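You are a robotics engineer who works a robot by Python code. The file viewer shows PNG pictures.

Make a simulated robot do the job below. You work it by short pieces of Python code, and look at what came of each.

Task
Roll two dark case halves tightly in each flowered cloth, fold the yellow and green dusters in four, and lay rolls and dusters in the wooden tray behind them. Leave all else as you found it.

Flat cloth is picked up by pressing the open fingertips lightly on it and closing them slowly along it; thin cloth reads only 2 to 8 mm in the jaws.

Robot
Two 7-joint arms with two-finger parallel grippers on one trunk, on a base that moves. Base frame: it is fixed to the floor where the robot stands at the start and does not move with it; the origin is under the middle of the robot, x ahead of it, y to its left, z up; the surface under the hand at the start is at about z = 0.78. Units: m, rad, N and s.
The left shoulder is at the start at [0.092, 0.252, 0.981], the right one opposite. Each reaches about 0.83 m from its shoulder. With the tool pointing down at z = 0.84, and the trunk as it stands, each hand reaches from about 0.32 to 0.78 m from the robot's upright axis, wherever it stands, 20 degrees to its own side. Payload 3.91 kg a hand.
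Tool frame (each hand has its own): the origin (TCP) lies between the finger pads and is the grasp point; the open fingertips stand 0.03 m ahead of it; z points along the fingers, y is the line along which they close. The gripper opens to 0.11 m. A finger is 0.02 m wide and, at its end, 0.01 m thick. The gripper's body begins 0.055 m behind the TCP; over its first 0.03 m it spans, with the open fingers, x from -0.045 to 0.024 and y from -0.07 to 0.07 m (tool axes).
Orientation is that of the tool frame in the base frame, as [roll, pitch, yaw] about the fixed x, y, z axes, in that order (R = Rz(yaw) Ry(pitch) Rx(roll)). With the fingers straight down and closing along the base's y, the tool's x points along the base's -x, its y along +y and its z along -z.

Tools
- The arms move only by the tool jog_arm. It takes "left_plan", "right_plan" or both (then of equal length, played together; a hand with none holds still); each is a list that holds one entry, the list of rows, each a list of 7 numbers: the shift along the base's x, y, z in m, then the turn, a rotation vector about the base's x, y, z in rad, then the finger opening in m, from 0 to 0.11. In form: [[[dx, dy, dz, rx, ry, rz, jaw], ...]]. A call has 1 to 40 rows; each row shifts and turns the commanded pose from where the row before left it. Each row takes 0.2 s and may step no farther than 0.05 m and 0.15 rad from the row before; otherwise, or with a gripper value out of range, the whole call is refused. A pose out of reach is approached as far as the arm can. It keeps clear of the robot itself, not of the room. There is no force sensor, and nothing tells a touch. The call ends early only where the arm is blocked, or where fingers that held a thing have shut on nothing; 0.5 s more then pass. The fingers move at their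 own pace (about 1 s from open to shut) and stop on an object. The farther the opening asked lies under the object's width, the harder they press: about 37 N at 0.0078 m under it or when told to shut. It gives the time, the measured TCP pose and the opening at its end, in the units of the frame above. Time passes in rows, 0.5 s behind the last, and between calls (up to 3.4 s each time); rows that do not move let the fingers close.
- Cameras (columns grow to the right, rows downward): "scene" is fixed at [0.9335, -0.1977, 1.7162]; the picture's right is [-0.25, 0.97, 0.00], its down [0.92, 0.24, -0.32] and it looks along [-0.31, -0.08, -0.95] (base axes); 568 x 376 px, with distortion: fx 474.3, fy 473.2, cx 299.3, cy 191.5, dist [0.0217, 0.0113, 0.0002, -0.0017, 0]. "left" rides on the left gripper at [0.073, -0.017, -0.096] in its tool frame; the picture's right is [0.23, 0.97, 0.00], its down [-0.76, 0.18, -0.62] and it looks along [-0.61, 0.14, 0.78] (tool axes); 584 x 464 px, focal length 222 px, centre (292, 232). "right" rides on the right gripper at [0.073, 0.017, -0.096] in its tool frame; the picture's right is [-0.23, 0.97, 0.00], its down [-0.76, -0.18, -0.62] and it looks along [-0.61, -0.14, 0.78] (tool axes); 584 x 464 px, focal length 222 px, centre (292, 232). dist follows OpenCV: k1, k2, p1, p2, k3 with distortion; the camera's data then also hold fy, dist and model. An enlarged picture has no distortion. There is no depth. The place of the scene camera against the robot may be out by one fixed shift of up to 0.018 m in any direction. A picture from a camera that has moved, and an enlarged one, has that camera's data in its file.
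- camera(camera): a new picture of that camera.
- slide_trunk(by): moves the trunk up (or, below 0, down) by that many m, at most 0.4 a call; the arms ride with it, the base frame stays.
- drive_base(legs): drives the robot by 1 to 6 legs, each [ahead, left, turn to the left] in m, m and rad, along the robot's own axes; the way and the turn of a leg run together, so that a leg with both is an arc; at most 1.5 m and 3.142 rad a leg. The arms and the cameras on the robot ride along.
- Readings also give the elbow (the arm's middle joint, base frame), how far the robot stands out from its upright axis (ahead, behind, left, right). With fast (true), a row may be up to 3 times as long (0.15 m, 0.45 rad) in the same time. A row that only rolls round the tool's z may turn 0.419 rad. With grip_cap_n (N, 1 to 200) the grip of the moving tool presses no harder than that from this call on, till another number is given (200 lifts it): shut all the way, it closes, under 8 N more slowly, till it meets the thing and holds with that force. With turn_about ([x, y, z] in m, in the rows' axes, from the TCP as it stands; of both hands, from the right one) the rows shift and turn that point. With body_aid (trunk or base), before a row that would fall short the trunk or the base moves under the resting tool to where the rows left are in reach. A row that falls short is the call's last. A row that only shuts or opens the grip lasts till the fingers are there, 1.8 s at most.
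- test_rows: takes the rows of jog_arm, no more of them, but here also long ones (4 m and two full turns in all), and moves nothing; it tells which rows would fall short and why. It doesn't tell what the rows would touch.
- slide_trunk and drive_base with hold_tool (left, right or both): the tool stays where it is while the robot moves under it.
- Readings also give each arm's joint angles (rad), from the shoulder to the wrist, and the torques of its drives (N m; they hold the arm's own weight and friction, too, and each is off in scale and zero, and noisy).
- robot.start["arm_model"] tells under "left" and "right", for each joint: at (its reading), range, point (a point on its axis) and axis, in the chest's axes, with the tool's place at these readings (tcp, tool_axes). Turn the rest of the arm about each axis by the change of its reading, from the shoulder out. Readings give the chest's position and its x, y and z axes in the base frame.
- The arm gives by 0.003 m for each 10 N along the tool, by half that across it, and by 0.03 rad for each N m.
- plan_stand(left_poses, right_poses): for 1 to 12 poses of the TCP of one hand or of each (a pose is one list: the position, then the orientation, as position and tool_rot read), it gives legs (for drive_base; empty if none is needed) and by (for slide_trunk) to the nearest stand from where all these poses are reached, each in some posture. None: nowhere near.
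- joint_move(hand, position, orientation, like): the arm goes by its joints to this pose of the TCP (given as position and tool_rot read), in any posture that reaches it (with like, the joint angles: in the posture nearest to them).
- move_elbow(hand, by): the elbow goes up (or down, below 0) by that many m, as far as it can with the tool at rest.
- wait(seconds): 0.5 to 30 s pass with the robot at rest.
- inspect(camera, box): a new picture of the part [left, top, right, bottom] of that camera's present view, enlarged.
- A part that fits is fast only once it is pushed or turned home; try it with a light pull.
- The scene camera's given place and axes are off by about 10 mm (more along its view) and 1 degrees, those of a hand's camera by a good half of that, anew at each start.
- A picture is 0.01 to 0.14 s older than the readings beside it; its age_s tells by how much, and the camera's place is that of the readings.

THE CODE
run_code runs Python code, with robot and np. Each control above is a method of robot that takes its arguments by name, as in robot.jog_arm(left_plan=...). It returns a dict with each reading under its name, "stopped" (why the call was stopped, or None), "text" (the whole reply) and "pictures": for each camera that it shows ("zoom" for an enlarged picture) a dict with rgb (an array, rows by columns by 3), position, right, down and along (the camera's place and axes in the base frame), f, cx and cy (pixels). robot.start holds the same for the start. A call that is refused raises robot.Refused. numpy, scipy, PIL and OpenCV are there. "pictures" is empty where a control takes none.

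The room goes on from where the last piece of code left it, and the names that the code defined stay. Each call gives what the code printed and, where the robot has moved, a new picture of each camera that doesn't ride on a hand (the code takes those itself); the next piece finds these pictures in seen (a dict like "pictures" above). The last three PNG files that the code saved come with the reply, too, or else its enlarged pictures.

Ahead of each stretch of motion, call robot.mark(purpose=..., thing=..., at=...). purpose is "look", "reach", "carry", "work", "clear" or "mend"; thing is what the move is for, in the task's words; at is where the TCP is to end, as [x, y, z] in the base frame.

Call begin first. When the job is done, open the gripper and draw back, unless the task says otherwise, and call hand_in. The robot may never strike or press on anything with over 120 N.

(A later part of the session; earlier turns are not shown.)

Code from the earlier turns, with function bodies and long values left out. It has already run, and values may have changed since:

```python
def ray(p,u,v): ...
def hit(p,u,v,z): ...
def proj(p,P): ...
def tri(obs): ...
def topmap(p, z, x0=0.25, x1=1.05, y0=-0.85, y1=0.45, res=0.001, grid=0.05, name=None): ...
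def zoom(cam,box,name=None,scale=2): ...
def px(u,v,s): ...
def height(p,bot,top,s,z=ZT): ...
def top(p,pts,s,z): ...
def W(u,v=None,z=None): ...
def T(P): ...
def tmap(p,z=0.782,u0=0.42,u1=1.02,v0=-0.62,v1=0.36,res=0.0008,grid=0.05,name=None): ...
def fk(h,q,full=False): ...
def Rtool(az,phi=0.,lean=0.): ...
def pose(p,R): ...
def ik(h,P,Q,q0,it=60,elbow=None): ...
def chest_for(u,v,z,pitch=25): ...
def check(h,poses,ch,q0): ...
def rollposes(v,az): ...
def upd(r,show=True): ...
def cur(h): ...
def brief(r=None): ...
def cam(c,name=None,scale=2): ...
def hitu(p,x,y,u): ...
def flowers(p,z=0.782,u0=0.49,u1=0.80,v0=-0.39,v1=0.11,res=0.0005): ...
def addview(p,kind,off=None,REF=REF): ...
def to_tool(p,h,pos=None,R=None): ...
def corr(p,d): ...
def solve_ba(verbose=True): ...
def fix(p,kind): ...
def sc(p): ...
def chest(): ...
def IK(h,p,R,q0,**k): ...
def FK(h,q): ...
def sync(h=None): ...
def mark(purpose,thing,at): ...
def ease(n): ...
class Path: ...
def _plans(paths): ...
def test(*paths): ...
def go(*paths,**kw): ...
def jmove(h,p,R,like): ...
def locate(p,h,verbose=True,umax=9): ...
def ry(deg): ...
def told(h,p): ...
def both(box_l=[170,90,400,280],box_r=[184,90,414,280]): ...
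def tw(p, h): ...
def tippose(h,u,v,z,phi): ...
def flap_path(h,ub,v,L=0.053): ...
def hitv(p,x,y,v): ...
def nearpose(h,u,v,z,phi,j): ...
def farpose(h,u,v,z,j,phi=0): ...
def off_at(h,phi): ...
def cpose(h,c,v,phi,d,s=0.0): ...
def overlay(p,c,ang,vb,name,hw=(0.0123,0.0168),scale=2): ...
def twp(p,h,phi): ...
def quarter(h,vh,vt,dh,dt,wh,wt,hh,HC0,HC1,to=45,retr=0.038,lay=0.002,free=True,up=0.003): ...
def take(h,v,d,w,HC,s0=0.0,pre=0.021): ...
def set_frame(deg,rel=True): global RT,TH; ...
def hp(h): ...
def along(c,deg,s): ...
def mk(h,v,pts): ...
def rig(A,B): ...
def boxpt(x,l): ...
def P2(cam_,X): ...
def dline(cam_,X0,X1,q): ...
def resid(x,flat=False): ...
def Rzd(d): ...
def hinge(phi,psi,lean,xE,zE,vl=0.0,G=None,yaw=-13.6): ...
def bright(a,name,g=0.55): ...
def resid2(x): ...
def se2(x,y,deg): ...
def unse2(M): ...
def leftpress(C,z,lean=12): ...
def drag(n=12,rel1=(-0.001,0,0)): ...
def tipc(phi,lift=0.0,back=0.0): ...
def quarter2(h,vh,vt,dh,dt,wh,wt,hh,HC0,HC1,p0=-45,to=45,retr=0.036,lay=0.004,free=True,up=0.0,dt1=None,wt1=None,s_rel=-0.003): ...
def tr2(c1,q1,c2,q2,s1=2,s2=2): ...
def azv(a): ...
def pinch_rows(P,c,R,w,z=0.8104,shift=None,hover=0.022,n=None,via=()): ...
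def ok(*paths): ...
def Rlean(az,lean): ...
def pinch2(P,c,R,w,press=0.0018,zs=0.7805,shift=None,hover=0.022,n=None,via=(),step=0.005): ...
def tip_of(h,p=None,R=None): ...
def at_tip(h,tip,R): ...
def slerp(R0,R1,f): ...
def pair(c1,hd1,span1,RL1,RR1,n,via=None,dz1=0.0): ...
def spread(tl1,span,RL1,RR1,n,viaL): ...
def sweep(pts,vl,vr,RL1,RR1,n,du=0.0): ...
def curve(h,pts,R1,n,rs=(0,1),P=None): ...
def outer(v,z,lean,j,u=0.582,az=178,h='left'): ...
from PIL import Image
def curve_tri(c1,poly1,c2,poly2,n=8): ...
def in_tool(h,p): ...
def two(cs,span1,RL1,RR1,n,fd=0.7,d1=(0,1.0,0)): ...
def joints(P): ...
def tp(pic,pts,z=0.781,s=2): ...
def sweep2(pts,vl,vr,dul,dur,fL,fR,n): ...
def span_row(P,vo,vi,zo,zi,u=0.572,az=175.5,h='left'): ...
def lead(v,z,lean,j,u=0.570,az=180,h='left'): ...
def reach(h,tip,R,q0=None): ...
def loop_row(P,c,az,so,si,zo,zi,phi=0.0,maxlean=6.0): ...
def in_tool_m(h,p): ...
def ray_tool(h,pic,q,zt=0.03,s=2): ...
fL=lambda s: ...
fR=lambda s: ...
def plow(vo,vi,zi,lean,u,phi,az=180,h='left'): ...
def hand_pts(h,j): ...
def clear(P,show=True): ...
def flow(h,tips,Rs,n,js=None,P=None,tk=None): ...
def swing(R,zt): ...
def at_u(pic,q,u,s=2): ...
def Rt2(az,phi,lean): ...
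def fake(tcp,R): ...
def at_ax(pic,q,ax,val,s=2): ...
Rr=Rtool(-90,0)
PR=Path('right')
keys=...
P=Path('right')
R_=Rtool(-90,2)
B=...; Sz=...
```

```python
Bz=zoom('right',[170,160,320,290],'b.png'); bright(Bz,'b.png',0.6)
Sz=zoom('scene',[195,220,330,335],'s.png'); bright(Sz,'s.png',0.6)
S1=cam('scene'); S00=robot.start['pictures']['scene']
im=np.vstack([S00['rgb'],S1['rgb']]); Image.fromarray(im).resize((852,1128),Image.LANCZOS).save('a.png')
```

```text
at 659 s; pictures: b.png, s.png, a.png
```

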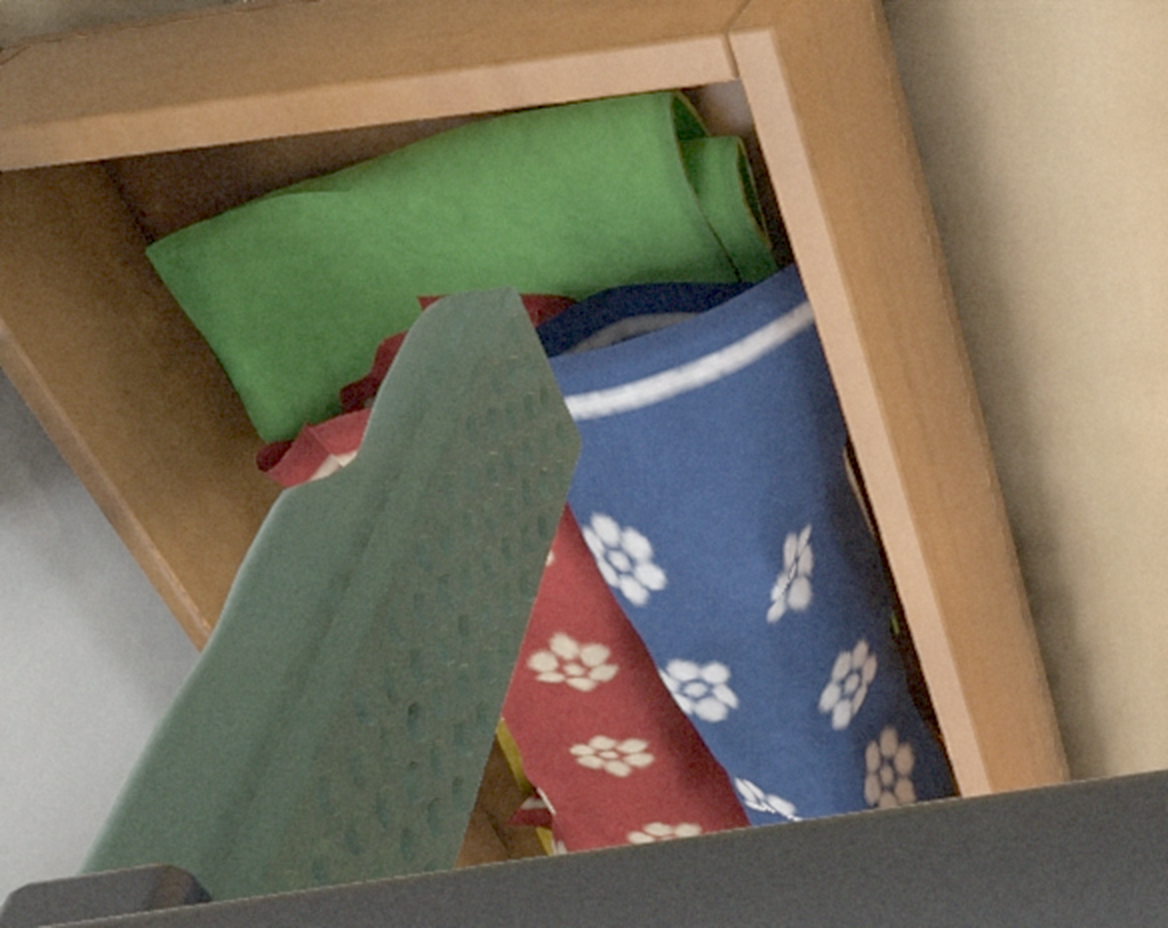

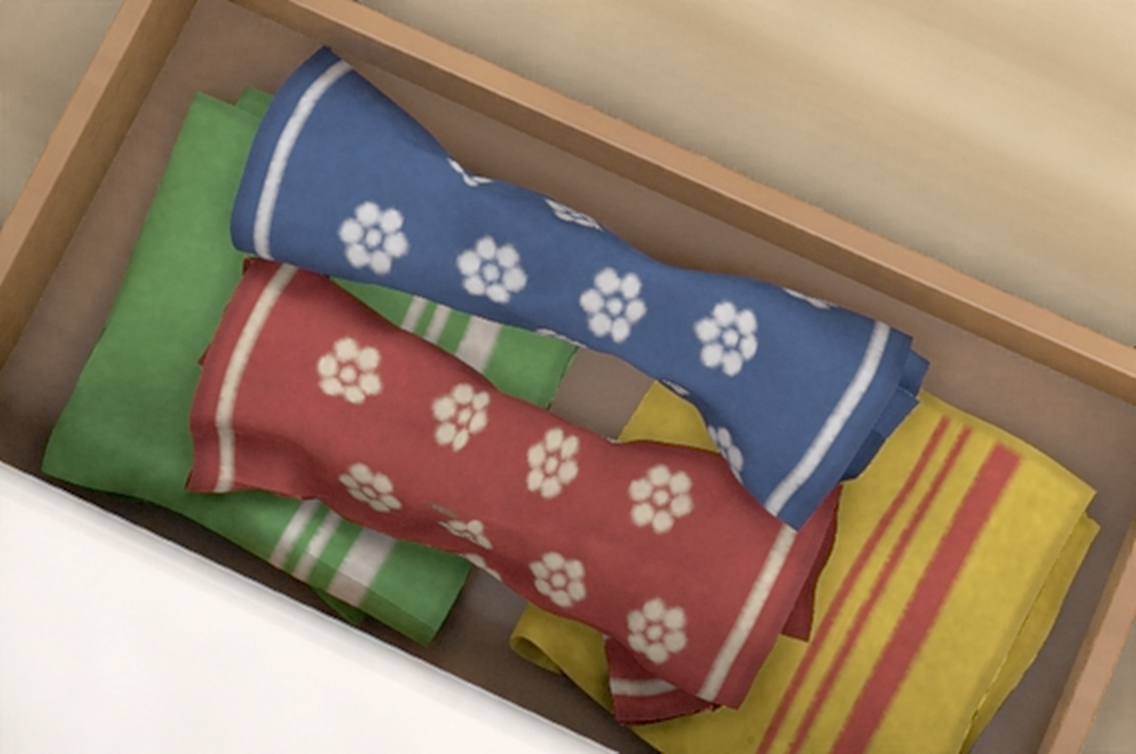

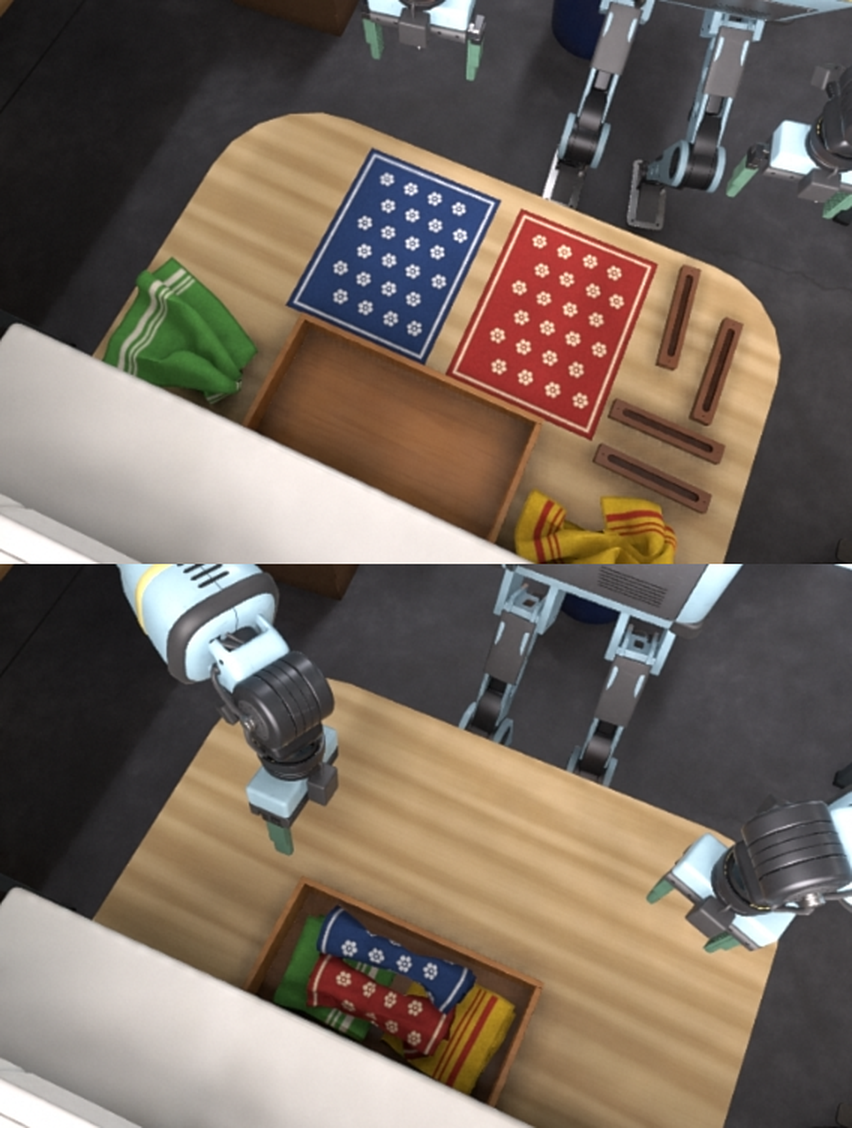

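```python
P=flow('right',[(0.715,-0.36,0.935),(0.675,-0.385,0.945)],[Rtool(-90,-8),Rtool(-90,-3)],6,js=[0.07,0.07])
clear(P); mark('clear','rolls and dusters',P.pts[-1][0])
if ok(P): go(P)
Sz=zoom('scene',[155,205,375,365],'s.png'); bright(Sz,'s.png',0.7)
print('tray rim',tp(Sz,[(268,17),(1026,354)],0.833))
```

```text
{} wrist-shoulder 0.331 0.377
  dev right [-0.0024  0.0004  0.0005] 0.005
t 660.2 stopped None
  left [0.6877 0.1217 0.9718] z [ 0.08 -0.1  -0.99] x [-0.95  0.3  -0.1 ] jaw 0.0706 q [ 1.44  0.97 -1.    2.05  1.36 -1.69  0.66]
  right [ 0.6676 -0.381   0.9743] z [ 0.05  0.   -1.  ] x [ 0. -1. -0.] jaw 0.0706 q [ 2.17  0.94 -1.88  2.1   1.57 -1.36 -0.42]
tray rim [[ 0.791  -0.3189  0.833 ]
 [ 0.791   0.0173  0.833 ]]
at 660 s; pictures: scene, s.png
```

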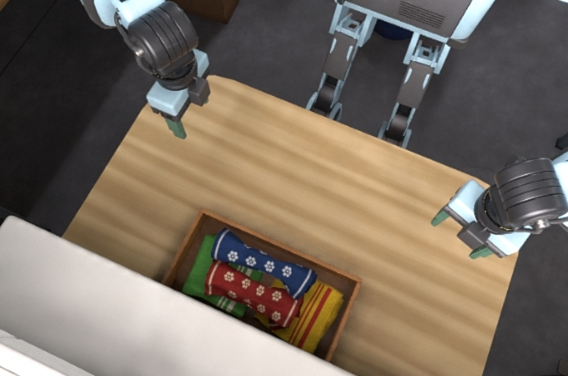

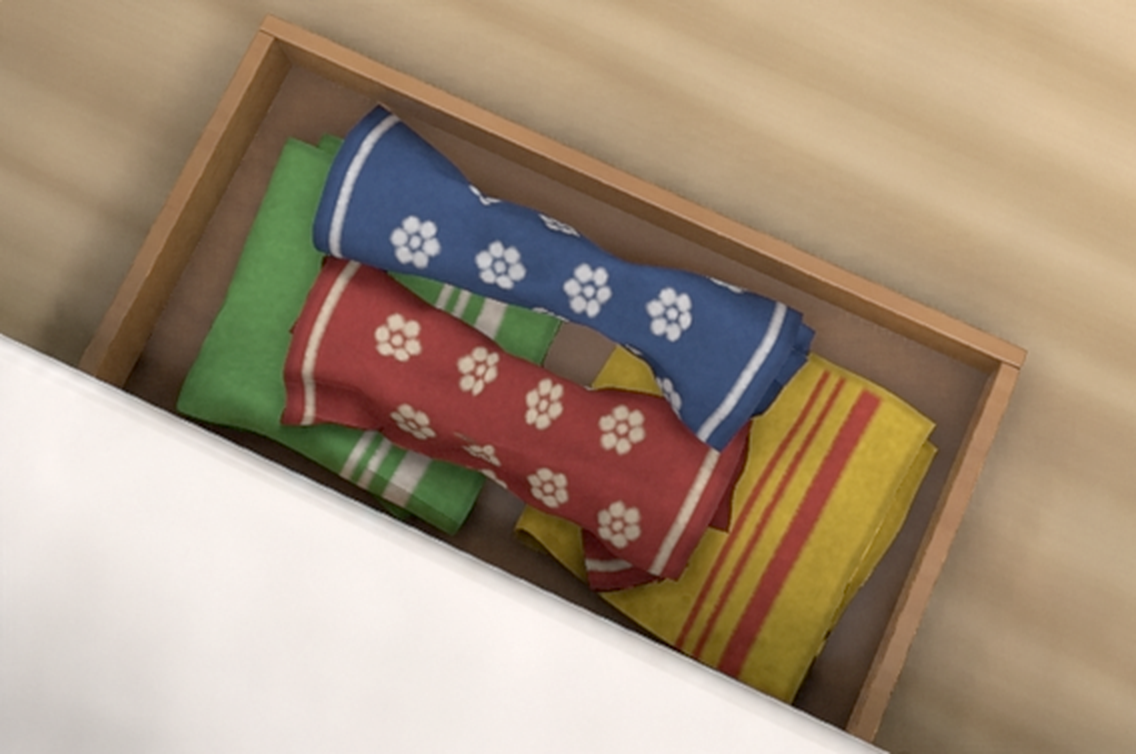

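Request:
hand_in()

```text
Handed in.
```

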